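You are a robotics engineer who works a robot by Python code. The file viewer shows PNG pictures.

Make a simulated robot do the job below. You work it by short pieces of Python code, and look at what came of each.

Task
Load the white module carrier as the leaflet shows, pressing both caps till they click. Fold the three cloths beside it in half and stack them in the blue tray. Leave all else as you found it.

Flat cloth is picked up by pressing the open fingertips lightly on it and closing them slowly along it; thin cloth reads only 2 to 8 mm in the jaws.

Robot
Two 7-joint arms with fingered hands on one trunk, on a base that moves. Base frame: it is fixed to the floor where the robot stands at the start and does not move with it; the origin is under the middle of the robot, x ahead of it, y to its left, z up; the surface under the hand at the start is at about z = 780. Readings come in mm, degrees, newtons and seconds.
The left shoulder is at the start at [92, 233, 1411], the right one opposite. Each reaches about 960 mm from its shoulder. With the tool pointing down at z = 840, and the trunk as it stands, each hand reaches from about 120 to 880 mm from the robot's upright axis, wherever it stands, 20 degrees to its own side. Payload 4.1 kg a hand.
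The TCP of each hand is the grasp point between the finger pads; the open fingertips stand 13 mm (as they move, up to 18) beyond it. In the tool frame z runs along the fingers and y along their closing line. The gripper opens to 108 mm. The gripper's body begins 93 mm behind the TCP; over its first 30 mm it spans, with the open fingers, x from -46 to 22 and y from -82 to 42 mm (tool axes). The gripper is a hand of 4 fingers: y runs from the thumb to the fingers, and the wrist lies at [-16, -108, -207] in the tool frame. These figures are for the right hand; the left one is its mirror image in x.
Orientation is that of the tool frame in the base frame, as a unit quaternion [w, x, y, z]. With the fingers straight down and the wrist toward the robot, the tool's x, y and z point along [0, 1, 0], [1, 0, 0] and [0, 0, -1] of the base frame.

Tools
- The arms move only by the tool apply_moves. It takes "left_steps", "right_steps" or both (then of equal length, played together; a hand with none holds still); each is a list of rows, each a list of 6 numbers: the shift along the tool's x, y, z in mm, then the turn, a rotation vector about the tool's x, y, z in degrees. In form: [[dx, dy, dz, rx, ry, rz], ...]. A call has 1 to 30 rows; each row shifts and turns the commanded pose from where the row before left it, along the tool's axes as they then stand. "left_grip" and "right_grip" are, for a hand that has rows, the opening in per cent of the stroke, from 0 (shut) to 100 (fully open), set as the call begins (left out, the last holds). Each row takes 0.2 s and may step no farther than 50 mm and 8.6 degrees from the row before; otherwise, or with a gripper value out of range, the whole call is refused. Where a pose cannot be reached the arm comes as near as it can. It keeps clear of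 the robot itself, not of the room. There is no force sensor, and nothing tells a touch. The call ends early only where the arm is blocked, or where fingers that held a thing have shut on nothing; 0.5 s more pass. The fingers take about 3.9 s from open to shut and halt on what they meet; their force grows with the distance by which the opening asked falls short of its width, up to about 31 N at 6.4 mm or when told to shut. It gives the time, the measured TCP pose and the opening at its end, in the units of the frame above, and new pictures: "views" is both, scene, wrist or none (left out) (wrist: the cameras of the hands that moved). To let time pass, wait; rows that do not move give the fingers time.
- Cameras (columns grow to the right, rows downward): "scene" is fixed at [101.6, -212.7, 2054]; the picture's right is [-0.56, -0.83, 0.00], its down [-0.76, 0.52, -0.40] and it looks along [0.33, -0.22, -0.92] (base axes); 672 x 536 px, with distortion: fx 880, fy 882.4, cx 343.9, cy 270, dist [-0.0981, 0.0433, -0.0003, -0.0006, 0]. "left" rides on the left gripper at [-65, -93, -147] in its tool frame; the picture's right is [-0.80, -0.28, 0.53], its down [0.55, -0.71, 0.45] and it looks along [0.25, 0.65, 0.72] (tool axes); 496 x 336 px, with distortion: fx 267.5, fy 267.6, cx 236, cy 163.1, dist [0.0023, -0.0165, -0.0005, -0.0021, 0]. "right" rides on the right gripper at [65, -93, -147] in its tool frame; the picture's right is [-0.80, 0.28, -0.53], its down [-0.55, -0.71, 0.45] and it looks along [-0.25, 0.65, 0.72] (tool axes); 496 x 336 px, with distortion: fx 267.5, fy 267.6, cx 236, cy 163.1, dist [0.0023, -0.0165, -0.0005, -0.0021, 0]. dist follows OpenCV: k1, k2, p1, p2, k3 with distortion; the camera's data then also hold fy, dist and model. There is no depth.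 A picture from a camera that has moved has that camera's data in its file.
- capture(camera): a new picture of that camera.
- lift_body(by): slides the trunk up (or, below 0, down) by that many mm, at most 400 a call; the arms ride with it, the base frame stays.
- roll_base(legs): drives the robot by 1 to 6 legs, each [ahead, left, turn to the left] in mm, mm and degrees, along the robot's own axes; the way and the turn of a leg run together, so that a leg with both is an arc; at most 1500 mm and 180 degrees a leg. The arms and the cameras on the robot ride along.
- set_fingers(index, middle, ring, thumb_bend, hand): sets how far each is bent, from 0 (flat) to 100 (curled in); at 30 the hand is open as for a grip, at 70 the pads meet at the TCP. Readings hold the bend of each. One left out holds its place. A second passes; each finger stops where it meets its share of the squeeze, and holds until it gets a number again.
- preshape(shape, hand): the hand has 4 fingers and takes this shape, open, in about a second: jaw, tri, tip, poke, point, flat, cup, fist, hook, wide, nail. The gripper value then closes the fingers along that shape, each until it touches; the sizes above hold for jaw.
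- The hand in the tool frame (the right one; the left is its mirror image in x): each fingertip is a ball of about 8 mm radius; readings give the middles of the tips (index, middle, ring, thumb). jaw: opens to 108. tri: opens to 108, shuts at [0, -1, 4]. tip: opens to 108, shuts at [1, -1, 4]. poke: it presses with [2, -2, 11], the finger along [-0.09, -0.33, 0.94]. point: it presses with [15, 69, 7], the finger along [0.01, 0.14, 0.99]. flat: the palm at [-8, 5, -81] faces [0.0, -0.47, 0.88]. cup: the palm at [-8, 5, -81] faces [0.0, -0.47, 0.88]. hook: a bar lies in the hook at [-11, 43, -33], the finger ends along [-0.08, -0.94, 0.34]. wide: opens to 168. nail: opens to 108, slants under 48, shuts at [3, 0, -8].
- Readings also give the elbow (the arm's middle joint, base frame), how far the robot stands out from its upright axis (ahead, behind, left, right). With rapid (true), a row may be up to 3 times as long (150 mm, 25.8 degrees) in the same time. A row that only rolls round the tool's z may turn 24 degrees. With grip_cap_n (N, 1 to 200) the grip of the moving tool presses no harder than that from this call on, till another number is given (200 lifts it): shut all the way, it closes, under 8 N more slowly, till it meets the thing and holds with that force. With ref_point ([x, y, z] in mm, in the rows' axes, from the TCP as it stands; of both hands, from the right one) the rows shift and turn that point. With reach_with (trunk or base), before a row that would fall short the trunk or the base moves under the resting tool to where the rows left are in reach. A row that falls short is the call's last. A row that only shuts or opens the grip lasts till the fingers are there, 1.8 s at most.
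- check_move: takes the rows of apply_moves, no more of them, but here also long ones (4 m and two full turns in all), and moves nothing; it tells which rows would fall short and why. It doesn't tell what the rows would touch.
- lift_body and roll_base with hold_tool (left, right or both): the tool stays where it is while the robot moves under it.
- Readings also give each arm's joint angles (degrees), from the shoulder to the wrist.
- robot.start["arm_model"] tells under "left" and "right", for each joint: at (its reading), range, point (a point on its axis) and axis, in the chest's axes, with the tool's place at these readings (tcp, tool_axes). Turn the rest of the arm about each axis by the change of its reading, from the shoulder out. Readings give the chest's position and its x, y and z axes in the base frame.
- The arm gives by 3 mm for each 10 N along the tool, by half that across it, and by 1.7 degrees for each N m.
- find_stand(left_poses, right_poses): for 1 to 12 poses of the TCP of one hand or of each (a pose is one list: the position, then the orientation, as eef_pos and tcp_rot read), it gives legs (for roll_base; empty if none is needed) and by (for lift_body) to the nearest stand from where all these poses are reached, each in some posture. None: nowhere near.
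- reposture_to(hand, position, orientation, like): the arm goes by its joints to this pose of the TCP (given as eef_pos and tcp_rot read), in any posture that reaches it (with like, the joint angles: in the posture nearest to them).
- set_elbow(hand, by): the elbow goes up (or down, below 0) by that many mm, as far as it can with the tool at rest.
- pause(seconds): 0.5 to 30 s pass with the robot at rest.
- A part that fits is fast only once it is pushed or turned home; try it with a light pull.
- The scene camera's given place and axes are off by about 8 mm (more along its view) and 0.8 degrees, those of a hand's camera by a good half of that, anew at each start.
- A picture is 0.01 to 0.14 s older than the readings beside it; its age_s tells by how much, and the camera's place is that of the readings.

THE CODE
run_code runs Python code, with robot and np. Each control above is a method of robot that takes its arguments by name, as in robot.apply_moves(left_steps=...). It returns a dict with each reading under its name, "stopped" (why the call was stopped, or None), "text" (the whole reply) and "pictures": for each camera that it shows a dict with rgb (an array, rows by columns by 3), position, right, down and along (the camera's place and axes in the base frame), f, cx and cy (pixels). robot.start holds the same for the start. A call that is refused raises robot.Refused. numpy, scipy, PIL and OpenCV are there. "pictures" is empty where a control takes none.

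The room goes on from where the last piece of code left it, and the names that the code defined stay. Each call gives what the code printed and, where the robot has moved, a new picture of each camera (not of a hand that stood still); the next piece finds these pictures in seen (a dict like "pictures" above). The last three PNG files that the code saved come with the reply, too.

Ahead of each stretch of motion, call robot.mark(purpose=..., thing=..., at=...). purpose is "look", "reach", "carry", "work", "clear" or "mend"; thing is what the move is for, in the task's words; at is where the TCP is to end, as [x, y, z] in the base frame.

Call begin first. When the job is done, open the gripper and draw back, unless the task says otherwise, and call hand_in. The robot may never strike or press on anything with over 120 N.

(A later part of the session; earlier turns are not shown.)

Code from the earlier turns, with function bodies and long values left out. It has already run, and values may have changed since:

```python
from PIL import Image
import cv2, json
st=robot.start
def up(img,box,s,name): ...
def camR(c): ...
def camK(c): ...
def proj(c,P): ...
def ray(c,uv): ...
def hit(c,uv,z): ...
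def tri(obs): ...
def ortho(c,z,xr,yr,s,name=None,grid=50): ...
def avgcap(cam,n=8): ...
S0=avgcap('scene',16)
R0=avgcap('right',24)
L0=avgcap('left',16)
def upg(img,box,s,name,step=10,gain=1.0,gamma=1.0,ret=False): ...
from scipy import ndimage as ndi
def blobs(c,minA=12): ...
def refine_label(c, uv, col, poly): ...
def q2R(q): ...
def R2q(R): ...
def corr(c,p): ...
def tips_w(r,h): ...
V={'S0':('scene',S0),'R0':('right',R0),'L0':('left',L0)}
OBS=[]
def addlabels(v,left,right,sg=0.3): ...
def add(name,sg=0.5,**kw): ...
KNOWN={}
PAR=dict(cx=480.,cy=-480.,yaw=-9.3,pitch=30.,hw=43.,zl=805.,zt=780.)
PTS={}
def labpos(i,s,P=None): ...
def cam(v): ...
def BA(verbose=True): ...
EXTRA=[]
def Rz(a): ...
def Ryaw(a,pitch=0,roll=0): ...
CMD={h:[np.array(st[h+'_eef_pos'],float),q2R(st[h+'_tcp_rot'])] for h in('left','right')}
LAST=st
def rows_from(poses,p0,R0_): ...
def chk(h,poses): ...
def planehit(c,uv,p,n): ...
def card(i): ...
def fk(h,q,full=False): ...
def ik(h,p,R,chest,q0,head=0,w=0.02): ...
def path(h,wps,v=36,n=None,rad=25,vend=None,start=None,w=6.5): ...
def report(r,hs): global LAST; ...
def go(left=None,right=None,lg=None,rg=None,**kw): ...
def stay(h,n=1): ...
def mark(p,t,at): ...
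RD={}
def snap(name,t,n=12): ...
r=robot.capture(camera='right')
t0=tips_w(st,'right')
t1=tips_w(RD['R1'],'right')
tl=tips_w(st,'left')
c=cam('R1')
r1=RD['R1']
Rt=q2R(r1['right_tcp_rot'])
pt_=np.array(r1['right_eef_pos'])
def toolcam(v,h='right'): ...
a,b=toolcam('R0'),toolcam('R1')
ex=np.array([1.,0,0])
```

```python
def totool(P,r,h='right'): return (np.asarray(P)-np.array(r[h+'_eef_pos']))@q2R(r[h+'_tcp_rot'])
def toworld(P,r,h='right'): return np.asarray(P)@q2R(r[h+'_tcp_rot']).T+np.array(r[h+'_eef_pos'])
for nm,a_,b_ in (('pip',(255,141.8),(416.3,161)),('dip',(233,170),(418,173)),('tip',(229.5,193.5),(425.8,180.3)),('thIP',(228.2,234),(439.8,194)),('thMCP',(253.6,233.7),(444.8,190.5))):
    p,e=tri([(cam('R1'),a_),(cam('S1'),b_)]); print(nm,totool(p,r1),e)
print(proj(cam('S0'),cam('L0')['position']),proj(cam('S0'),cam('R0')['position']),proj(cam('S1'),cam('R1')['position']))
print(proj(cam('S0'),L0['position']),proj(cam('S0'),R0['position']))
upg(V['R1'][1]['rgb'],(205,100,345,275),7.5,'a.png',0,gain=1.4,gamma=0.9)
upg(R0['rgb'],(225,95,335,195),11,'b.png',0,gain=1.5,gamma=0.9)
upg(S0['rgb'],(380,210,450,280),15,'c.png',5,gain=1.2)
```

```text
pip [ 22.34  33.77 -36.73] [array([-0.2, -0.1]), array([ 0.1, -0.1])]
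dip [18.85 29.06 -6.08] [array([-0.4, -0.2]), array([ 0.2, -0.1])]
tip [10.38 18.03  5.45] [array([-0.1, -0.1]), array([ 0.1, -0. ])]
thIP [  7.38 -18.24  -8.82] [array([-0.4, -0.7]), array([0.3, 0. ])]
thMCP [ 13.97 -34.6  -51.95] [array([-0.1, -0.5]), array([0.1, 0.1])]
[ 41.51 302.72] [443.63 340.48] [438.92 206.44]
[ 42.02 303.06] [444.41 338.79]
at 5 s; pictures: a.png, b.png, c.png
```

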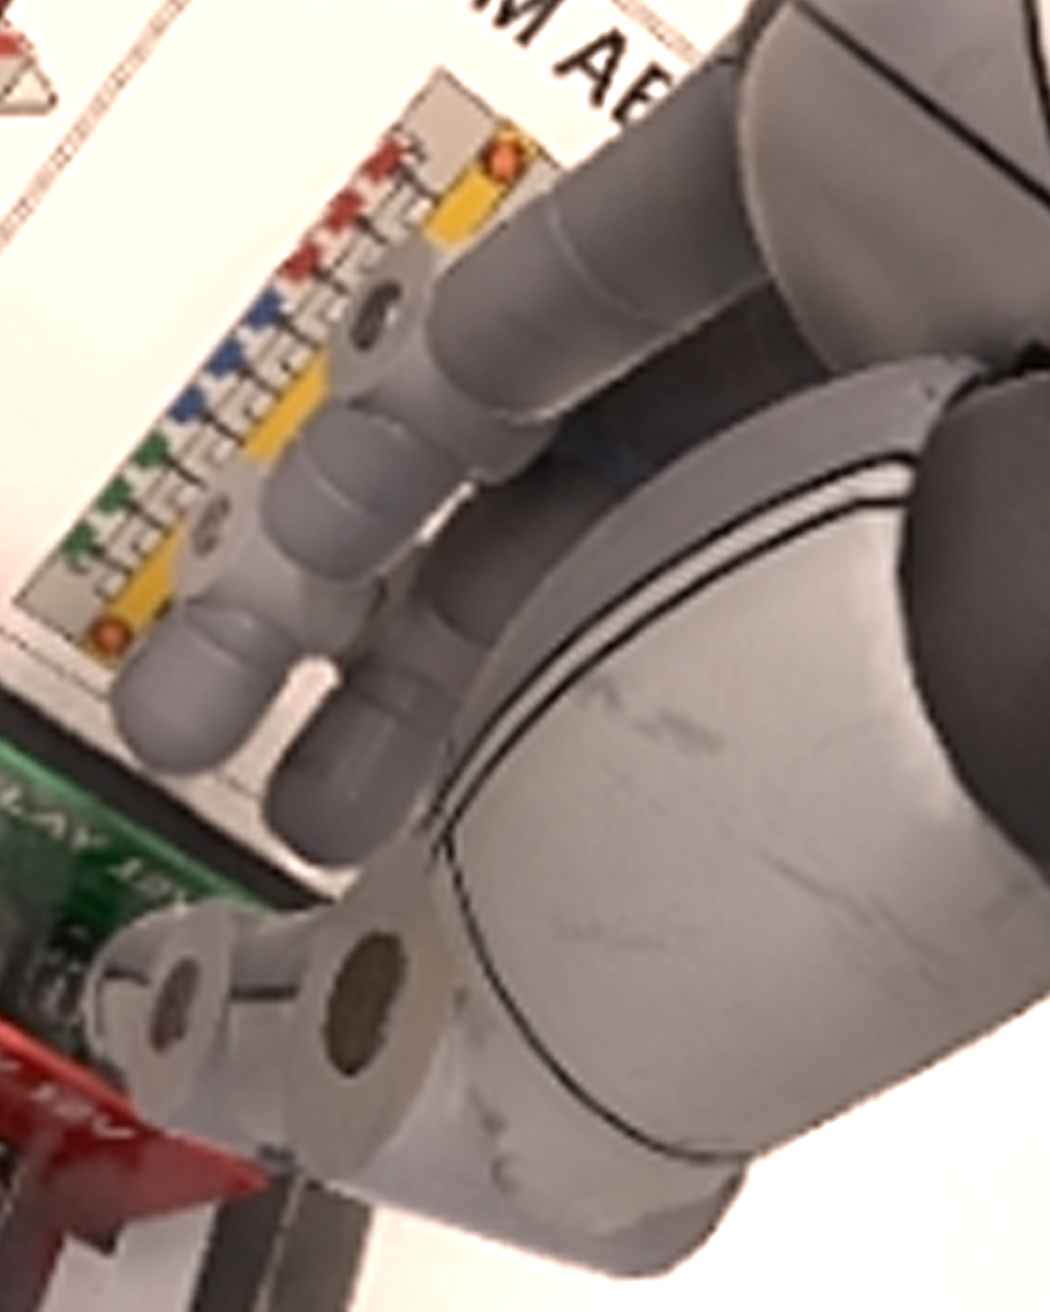

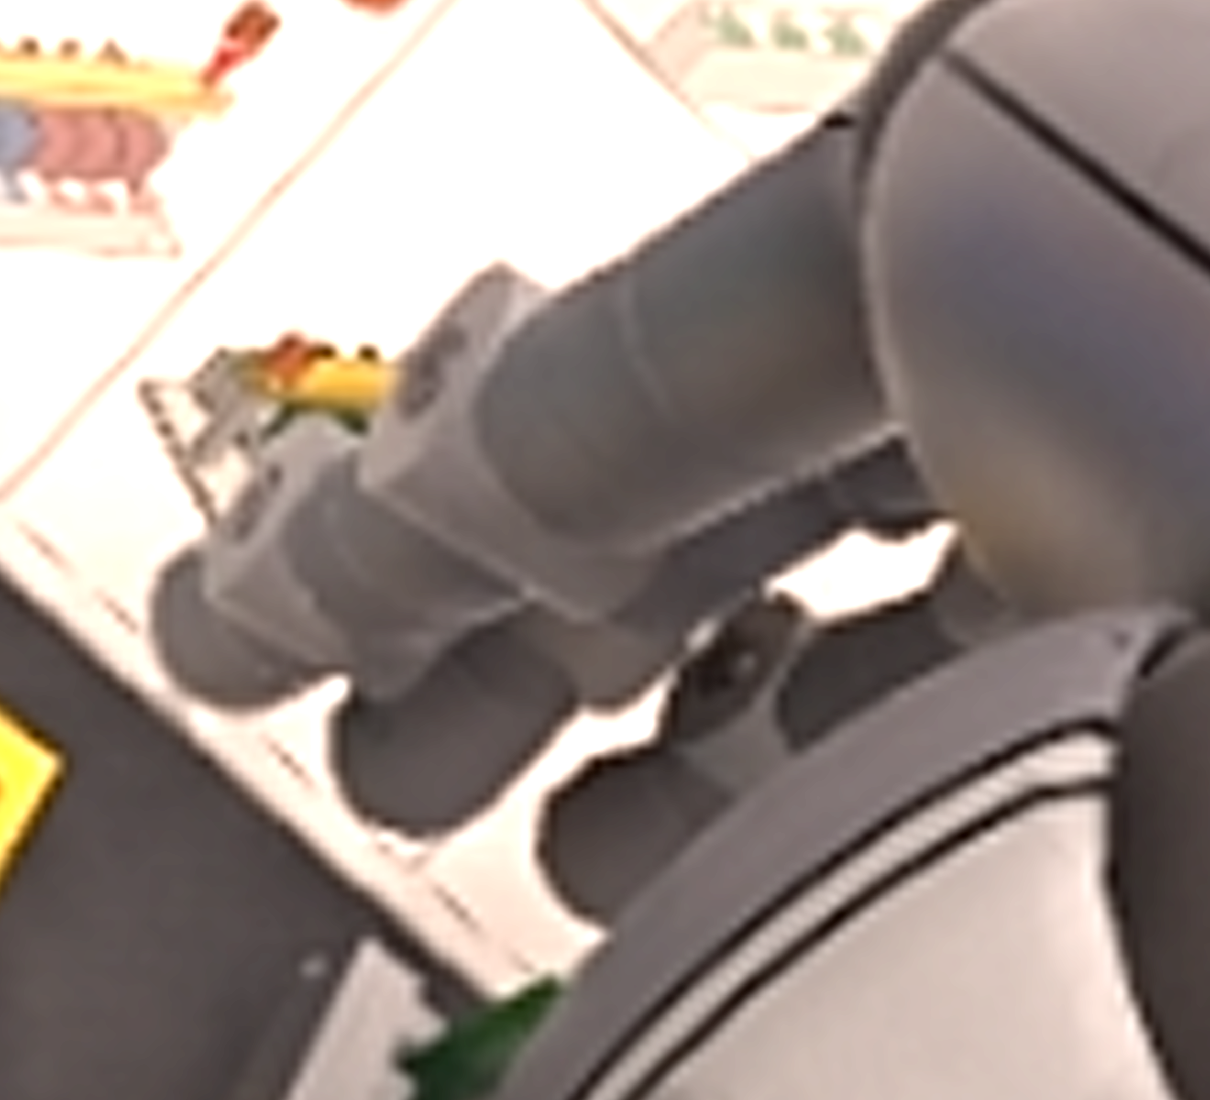

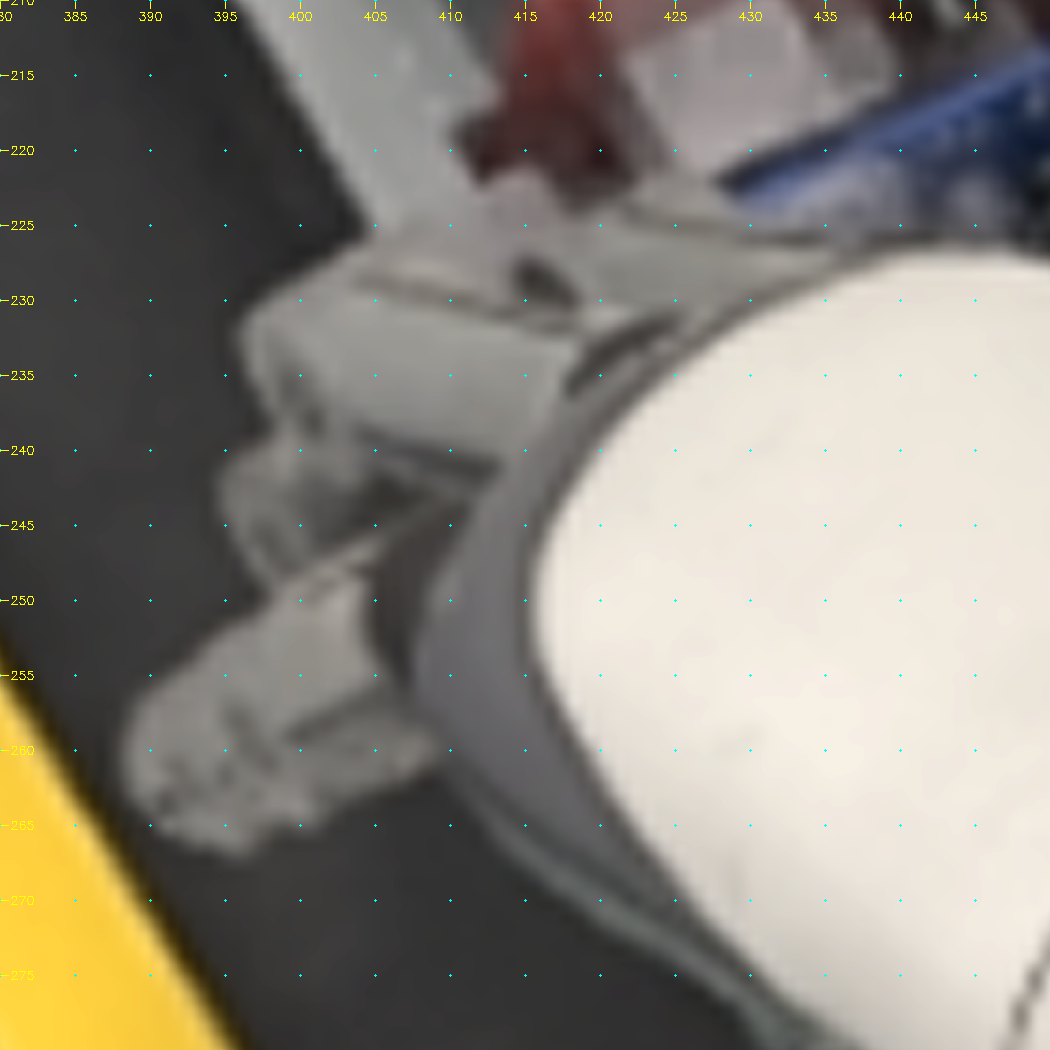

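```python
add('c0R',S0=(445.2,177)); add('c3R',S0=(474,223.3)); add('c4R',S1=(483.2,239.6)); add('c7R',S1=(512.8,288.8)); add('c8R',S1=(523.8,305.5))
add('c4L',S1=(443.6,257.2),sg=0.7); add('c5L',S1=(453.2,273.8),sg=0.7); add('c6L',S1=(463.3,290.2),sg=0.7); add('c7L',S1=(472.8,307.4),sg=0.7); add('c8L',S1=(483.2,324.6),sg=0.7)
PAR.update(rx=460.,ry=-694.,ryaw=-8.,zc=848.,cw=70.)
def card(i,P=None,s=0):
    P=P or PAR; return np.array([P['rx'],P['ry'],P['zc']])+Rz(P['ryaw'])@[(4-i)*30.,s*P['cw']/2,0]
def ex_cards(P,pt):
    r=[]
    for i in range(9):
        eL=(pt['c%dL'%i]-card(i,P,1))@Rz(P['ryaw']); eR=(pt['c%dR'%i]-card(i,P,-1))@Rz(P['ryaw'])
        r+=[(eL[0]+eR[0])/2/0.7,(eL[0]-eR[0])/0.5,(eL[1]+eR[1])/2/0.6,(eL[1]-eR[1])/0.1,eL[2]/0.15,eR[2]/0.15]
    r.append((P['pitch']-30)/0.02)
    return r
for i in range(9):
    PTS['c%dL'%i]=card(i,None,1); PTS['c%dR'%i]=card(i,None,-1)
EXTRA[:]=[ex_cards]
for nm,t,i,v,uv in (('k0',t0,0,'R0',(246.6,151.6)),('k1',t1,0,'R1',(229.5,193.6)),('k2',t1,1,'R1',(250,206)),('k3',tl,0,'L0',(226.6,150.5)),('k4',t1,0,'S1',(425.8,180.3)),('k5',tl,3,'S0',(15.5,356.3))):
    KNOWN[nm]=t[i]; OBS.append((v,nm,np.array(uv,float),2.0 if v[0]!='S' else 1.2))
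BA()
for i in range(9): print(i,PTS['c%dL'%i],PTS['c%dR'%i],((PTS['c%dL'%i]+PTS['c%dR'%i])/2-card(i))@Rz(PAR['ryaw']))
for n in ('pinF','pinN','shN','holeF','baseFR','baseNR','rackFL','can2b'): print(n,PTS[n])
```

```text
S0 rms 0.26 []
R0 rms 0.2 []
L0 rms 0.43 []
R1 rms 0.34 []
S1 rms 0.3 []
{'scene': array([ 9.03, -1.81, -0.42, -0.19, -0.43,  0.12]), 'right': array([-1.05,  0.32, -4.57,  0.31, -0.01, -0.49]), 'left': array([ 0.04, -0.08,  1.03,  0.02, -0.07,  0.02])}
sd [4.54 3.61 2.18 0.16 0.19 0.12 0.99 0.99 2.   0.16 0.15 0.16 1.56 1.53 2.14 0.23 0.24 0.2 ]
{'cx': (475.57, 1.22), 'cy': (-481.93, 0.86), 'yaw': (-10.06, 0.13), 'pitch': (30.0, 0.02), 'hw': (44.04, 0.09), 'zl': (814.7, 1.8), 'zt': (780.52, 2.03), 'rx': (454.09, 1.36), 'ry': (-693.57, 1.11), 'ryaw': (-7.94, 0.21), 'zc': (848.44, 2.21), 'cw': (69.34, 0.44)}
0 [ 577.42 -675.73  848.41] [ 568.04 -744.43  848.44] [-0.21  0.04 -0.01]
1 [ 548.07 -671.78  848.42] [ 538.79 -740.5   848.46] [ 0.22 -0.11  0.  ]
2 [ 518.39 -667.7   848.44] [ 508.95 -736.39  848.44] [ 0.18 -0.16  0.  ]
3 [ 488.67 -663.28  848.44] [ 479.01 -731.95  848.44] [0.03 0.1  0.  ]
4 [ 458.89 -659.17  848.44] [ 449.22 -727.83  848.43] [-0.04  0.07 -0.  ]
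5 [ 429.08 -654.99  848.44] [ 419.38 -723.64  848.43] [-0.16  0.09 -0.  ]
6 [ 399.46 -651.02  848.44] [ 389.78 -719.67  848.43] [-0.04 -0.07  0.  ]
7 [ 369.88 -646.58  848.44] [ 360.23 -715.24  848.43] [ 0.07  0.24 -0.  ]
8 [ 339.99 -642.85  848.44] [ 330.32 -711.51  848.44] [-0.06 -0.2   0.  ]
pinF [ 626.29 -508.47  870.22]
pinN [ 324.9  -455.27  869.67]
shN [ 324.91 -455.1   845.72]
holeF [ 593.26 -593.79  789.49]
baseFR [ 631.39 -560.49  787.52]
baseNR [ 301.67 -501.85  785.3 ]
rackFL [ 599.4  -664.24  805.46]
can2b [ 498.58 -696.53  824.66]
at 5 s; pictures: none, as the robot has not moved
```

```python
PITCH=-5
Rr=Ryaw(PAR['ryaw'],PITCH); Rk=Rz(PAR['ryaw'])
g=card(1)+Rk@[-1.0,-1.5,0]
r=go(right=path('right',[(g+[0,0,14],Rr)],n=4),rg=11.5)
print(r['right_fingertips'])
snap('R2','right',20); snap('S2','scene')
def draw(im,box,s,c,P,col=(255,255,0),sz=9):
    for u,v in proj(c,np.asarray(P,float).reshape(-1,3)):
        cv2.drawMarker(im,(int(round((u-box[0])*s)),int(round((v-box[1])*s))),col,0,sz,1)
def show(v,box,s,name,P=None,lines=None,step=5,**kw):
    im=upg(V[v][1]['rgb'],box,s,None,step,ret=True,**kw); c=cam(v)
    if P is not None: draw(im,box,s,c,P)
    for L in lines or []:
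        uv=(proj(c,np.asarray(L,float))-box[:2])*s
        cv2.polylines(im,[np.round(uv*16).astype(np.int32)],False,(255,255,0),1,cv2.LINE_AA,shift=4)
    Image.fromarray(im).save(name)
CP=[PTS['c%d%s'%(i,s)] for i in range(9) for s in 'LR']
show('R2',(105,140,295,310),7,'a.png',np.r_[CP,tips_w(r,'right')],gamma=0.7)
```

```text
right t 6.5 pos [ 540.6 -706.4  865.9] err [-1.43  0.95  3.46] roterr [-0.2   0.03  0.1 ] w 11.8 q [ 13.  70. -53.  54. -21.  12. 107.]
[[8.8, 13.8, 3.9], [-9.5, 13.2, 4.3], [-27.0, -6.6, -60.1], [0.8, -15.1, 2.6]]
at 7 s; pictures: scene, right, a.png
```

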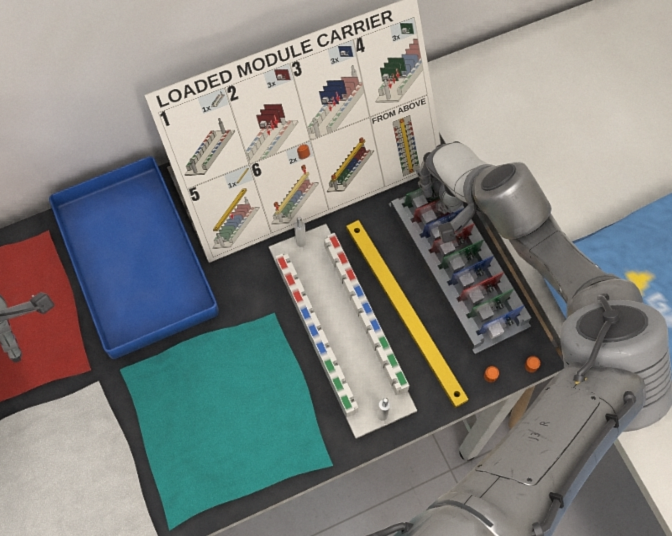

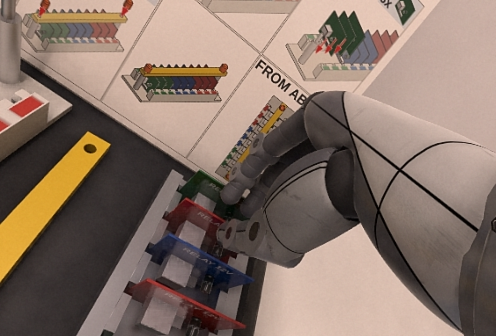

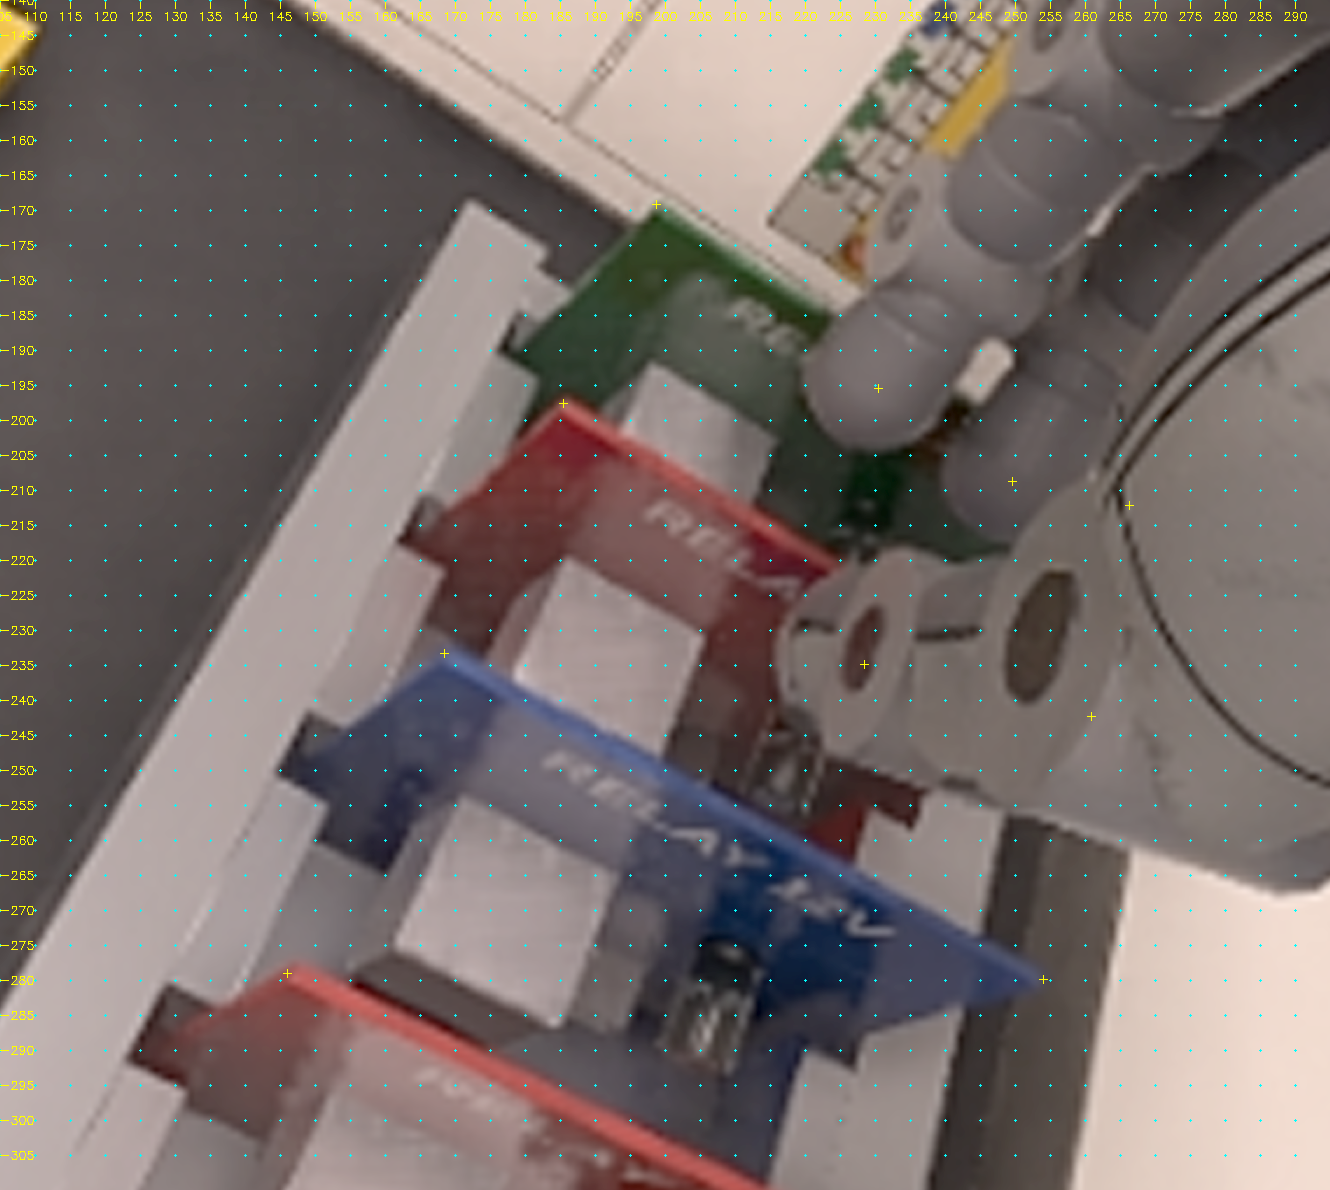

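```python
add('c0L',R2=(198.6,169.4)); add('c1L',R2=(185.2,197.4)); add('c2L',R2=(168.2,233)); add('c3L',R2=(146,278.2)); add('c2R',R2=(253.8,280.3))
add('rackFL',R2=(172.2,168.3),sg=0.6); add('holeF',R2=(89.6,148.3),sg=1.0); add('can2b',R2=(184.6,287),sg=0.7)
def refine_blob(v,uv,rad=8,dark=True):
    im=V[v][1]['rgb'].astype(float).sum(2); u0,v0=int(round(uv[0])),int(round(uv[1]))
    sub=im[v0-rad:v0+rad+1,u0-rad:u0+rad+1]; Y,X=np.mgrid[v0-rad:v0+rad+1,u0-rad:u0+rad+1]
    bg=np.percentile(sub,75); th=bg*0.62
    m=sub<th; lab,n=ndi.label(m); k=lab[rad,rad]; mm=ndi.binary_dilation(lab==k)
    w=np.clip((bg*0.9-sub)/(bg*0.45),0,1)*mm
    return np.array([(w*X).sum()/w.sum(),(w*Y).sum()/w.sum()])
uv=refine_blob('R2',(89.6,148.3),9); print(uv, refine_blob('R1',(86.2,161.5),9))
OBS[:]=[o for o in OBS if not(o[0]=='R2' and o[1]=='holeF')]; add('holeF',R2=uv,sg=0.4)
BA()
def rebase(h):
    CMD[h]=[np.array(LAST[h+'_eef_pos'],float),CMD[h][1]]
def cardtop(i): return (PTS['c%dL'%i]+PTS['c%dR'%i])/2
print(cardtop(1))
rebase('right')
g=cardtop(1)+Rk@[-1.0,-1.5,0]
r=go(right=path('right',[(g+[0,0,2.0],Rr)],n=4))
print(r['right_fingertips'])
snap('R3','right',20)
CP=[PTS['c%d%s'%(i,s)] for i in range(9) for s in 'LR']
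show('R3',(125,130,295,300),8,'a.png',np.r_[CP,tips_w(r,'right')],gamma=0.6)
```

```text
[ 89.59 148.13] [ 86.24 161.64]
S0 rms 0.26 []
R0 rms 0.2 []
L0 rms 0.42 []
R1 rms 0.36 []
S1 rms 0.31 []
R2 rms 0.15 []
{'scene': array([ 9.24, -1.75, -0.4 , -0.19, -0.42,  0.12]), 'right': array([-1.03,  0.39, -4.65,  0.28, -0.01, -0.48]), 'left': array([ 0.03, -0.09,  1.01,  0.02, -0.07,  0.02])}
sd [4.5  3.58 2.16 0.16 0.19 0.12 0.93 0.95 1.92 0.15 0.14 0.16 1.56 1.53 2.13 0.23 0.24 0.2 ]
{'cx': (475.56, 1.19), 'cy': (-481.92, 0.86), 'yaw': (-10.06, 0.12), 'pitch': (30.0, 0.02), 'hw': (44.04, 0.09), 'zl': (814.79, 1.74), 'zt': (780.58, 2.03), 'rx': (454.15, 1.3), 'ry': (-693.6, 1.06), 'ryaw': (-7.96, 0.21), 'zc': (848.29, 1.93), 'cw': (69.45, 0.4)}
[ 543.52 -706.16  848.3 ]
right t 7.7 pos [ 541.8 -707.4  849.6] err [-0.52  0.11 -0.7 ] roterr [-0.11  0.11  0.1 ] w 11.8 q [ 13.  67. -52.  50. -20.  13. 104.]
[[8.8, 13.8, 3.9], [-9.5, 13.2, 4.3], [-27.0, -6.6, -60.1], [0.8, -15.1, 2.6]]
at 8 s; pictures: scene, right, a.png
```

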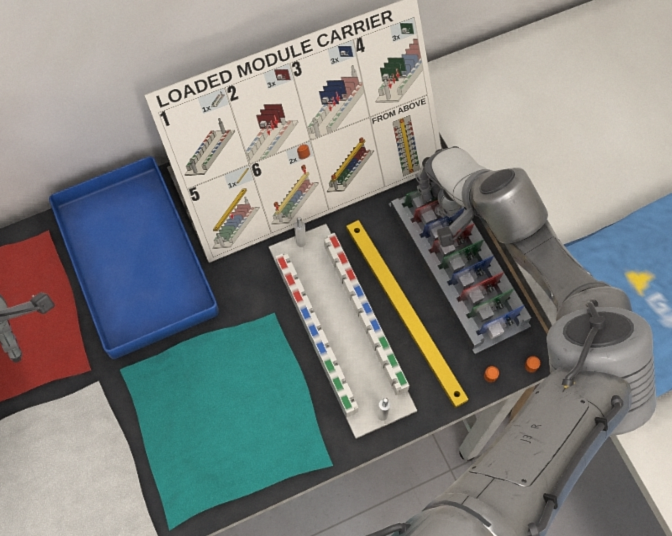

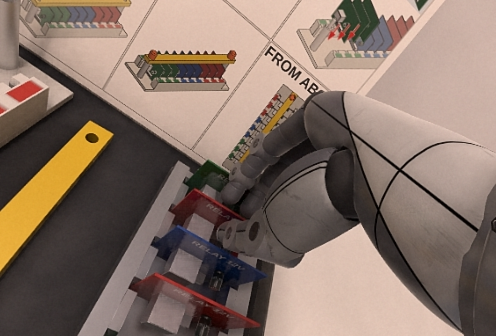

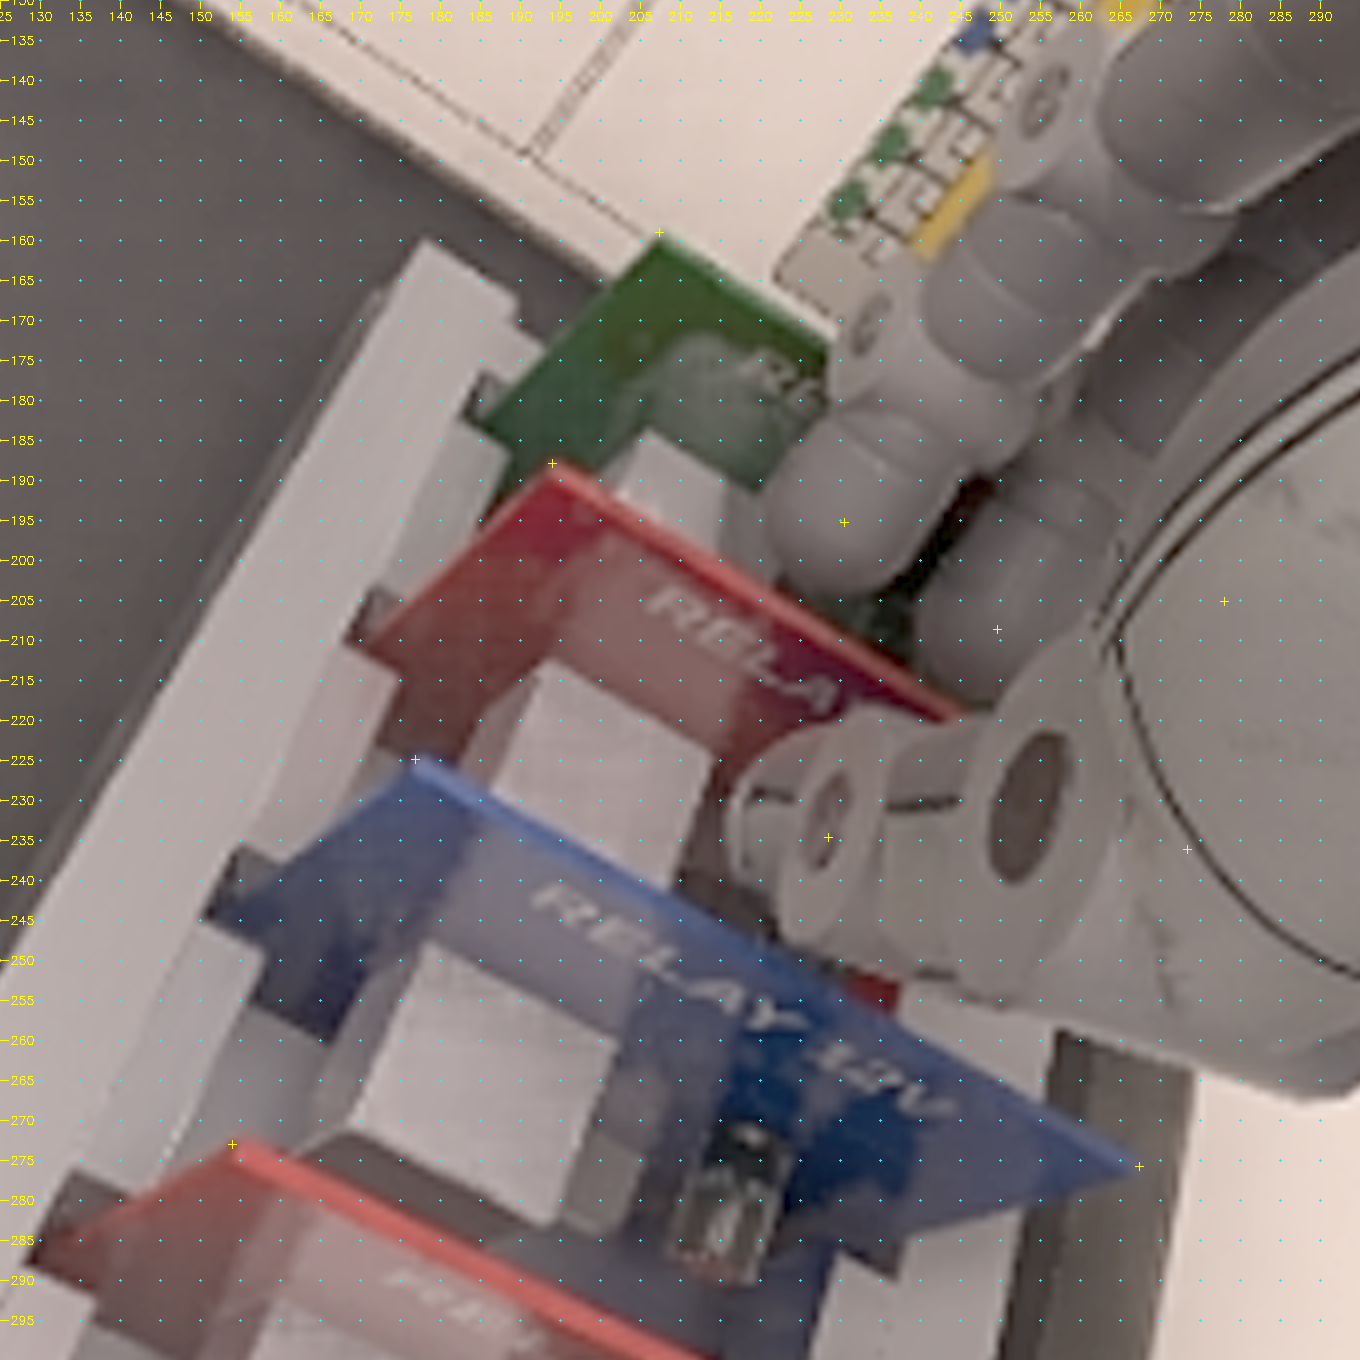

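```python
add('c0L',R3=(207.2,159.3)); add('c1L',R3=(193.8,187.7)); add('c2L',R3=(176.6,224.7)); add('c3L',R3=(153.8,272.4)); add('c2R',R3=(267,276.2))
add('rackFL',R3=(178.2,159.6),sg=0.6); add('holeF',R3=refine_blob('R3',(92,138),9),sg=0.4); add('can2b',R3=(193.3,283.7),sg=0.7)
BA()
rebase('right')
p=CMD['right'][0]
r=go(right=[(p+[0,0,-1.7],Rr),(p+[0,0,-3],Rr)])
print(r['right_fingertips'])
snap('R4','right',20)
CP=[PTS['c%d%s'%(i,s)] for i in range(9) for s in 'LR']
show('R4',(125,130,295,300),8,'a.png',np.r_[CP,tips_w(r,'right')],gamma=0.6)
```

```text
S0 rms 0.26 []
R0 rms 0.2 []
L0 rms 0.42 []
R1 rms 0.37 []
S1 rms 0.33 []
R2 rms 0.09 []
R3 rms 0.17 []
{'scene': array([ 9.25, -1.72, -0.38, -0.19, -0.42,  0.11]), 'right': array([-1.  ,  0.45, -4.64,  0.27, -0.01, -0.48]), 'left': array([ 0.02, -0.09,  1.01,  0.01, -0.07,  0.02])}
sd [4.46 3.57 2.15 0.16 0.19 0.12 0.91 0.93 1.89 0.15 0.14 0.15 1.56 1.53 2.12 0.23 0.24 0.2 ]
{'cx': (475.58, 1.19), 'cy': (-481.91, 0.86), 'yaw': (-10.06, 0.12), 'pitch': (30.0, 0.02), 'hw': (44.04, 0.09), 'zl': (814.8, 1.71), 'zt': (780.61, 2.02), 'rx': (454.21, 1.28), 'ry': (-693.64, 1.04), 'ryaw': (-7.97, 0.2), 'zc': (848.15, 1.82), 'cw': (69.52, 0.38)}
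right t 8.6 pos [ 542.6 -707.7  848.2] err [ 0.8 -0.3  1.6] roterr [-0.29 -0.04  0.1 ] w 12.0 q [ 13.  66. -52.  49. -20.  14. 104.]
[[8.8, 13.8, 3.9], [-9.5, 13.2, 4.3], [-27.0, -6.6, -60.1], [0.8, -15.1, 2.6]]
at 9 s; pictures: scene, a.png
```

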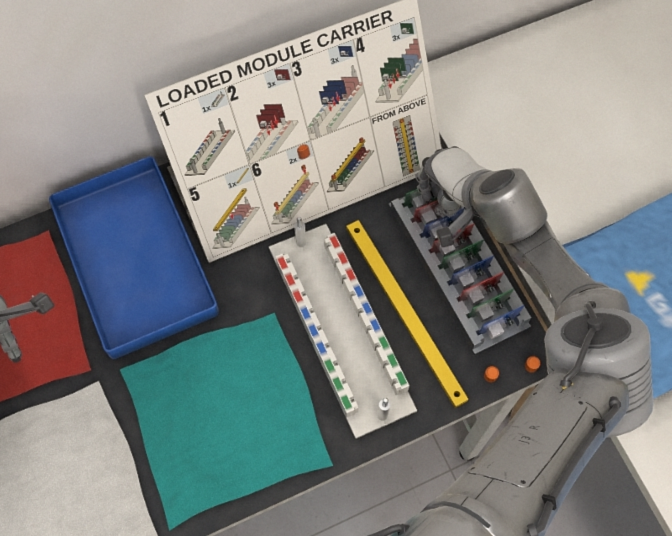

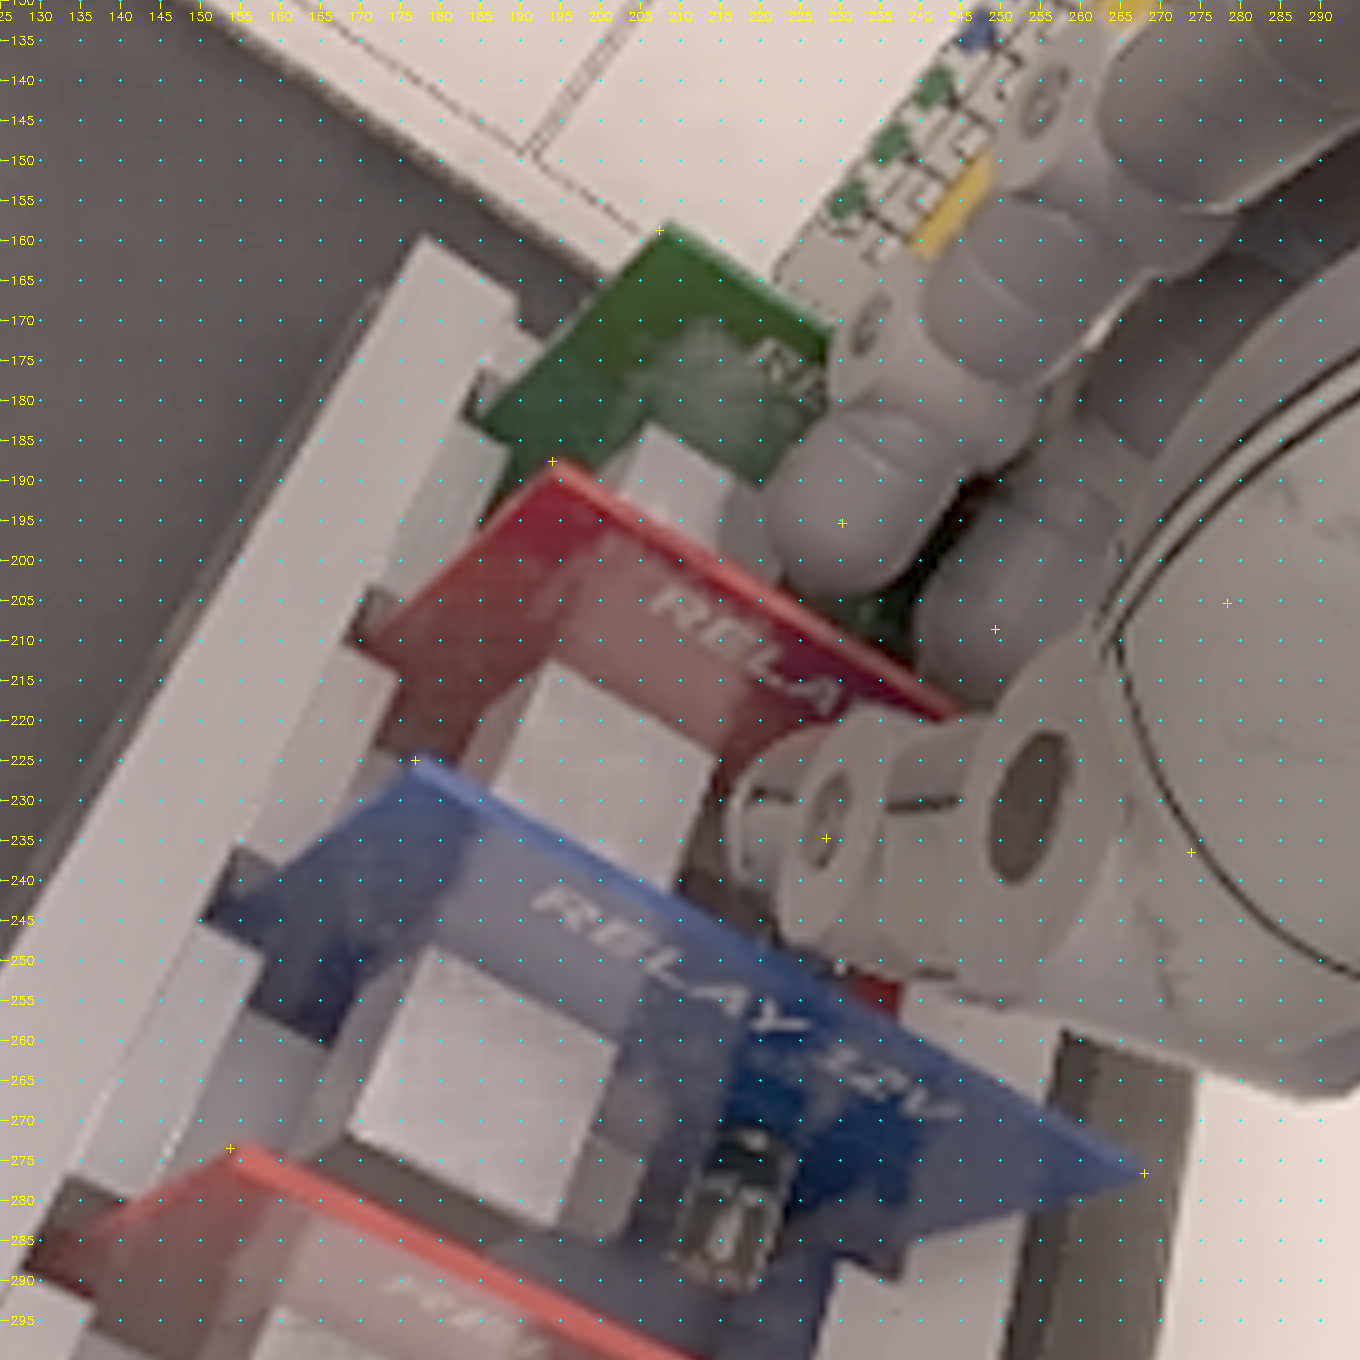

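```python
r=go(right=stay('right',1),rg=0,grip_cap_n=14)
print(r['right_fingertips'],r['right_bend'])
snap('R5','right',20)
show('R5',(125,130,295,300),8,'a.png',np.r_[CP,tips_w(r,'right')],gamma=0.6)
```

```text
right t 10.1 pos [ 542.1 -707.8  846.4] err [ 0.3 -0.4 -0.2] roterr [-0.2   0.04 -0.06] w 0.0 q [ 13.  66. -52.  49. -20.  14. 104.]
[[9.2, 7.2, 3.7], [-8.3, 6.6, 4.2], [-26.9, -7.2, -65.2], [0.8, -6.8, 2.7]] [70.0, 70.0, 98.0, 70.0]
at 10 s; pictures: scene, right, a.png
```

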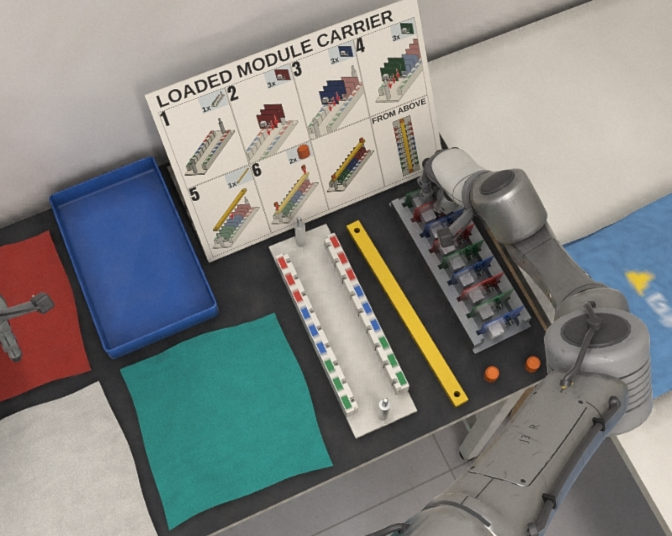

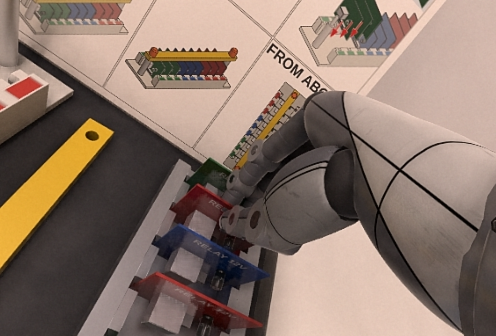

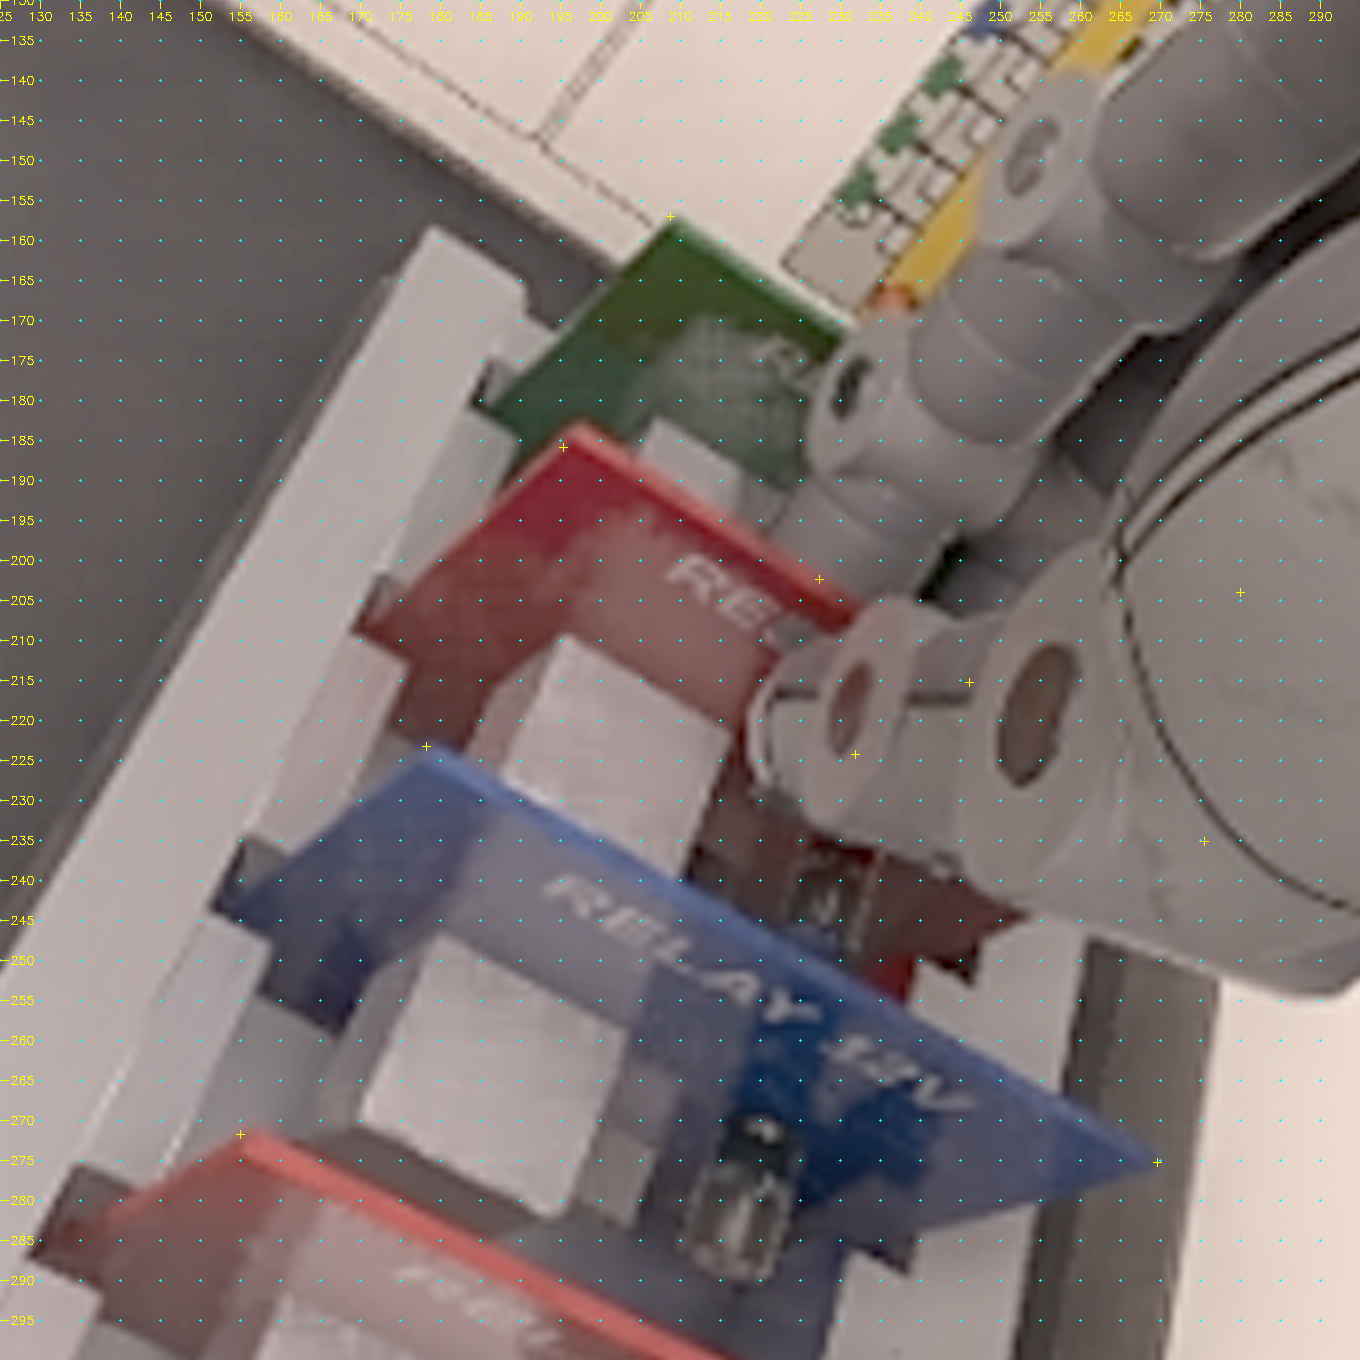

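```python
mark('carry','red module',labpos(0,0)+[0,0,29])
p=CMD['right'][0]
r=go(right=path('right',[(p+[0.7,0,48],Rr)],v=14))
print(r['right_fingertips'],r['right_bend'])
snap('R6','right',20); snap('S6','scene')
show('R6',(125,150,295,320),8,'a.png',np.r_[CP,tips_w(r,'right')],gamma=0.6)
show('S6',(385,150,495,260),10,'b.png',np.r_[CP],gamma=0.7)
```

```text
right t 12.0 pos [ 542.6 -707.9  894.7] err [ 0.1 -0.5  0.1] roterr [-0.11  0.11  0.1 ] w 0.0 q [ 14.  75. -55.  58. -21.  11. 110.]
[[8.5, 8.0, 4.1], [-9.2, 5.8, 4.2], [-26.5, -4.6, -71.1], [0.8, -6.8, 2.7]] [70.0, 70.0, 100.0, 70.0]
at 12 s; pictures: scene, right, a.png, b.png
```

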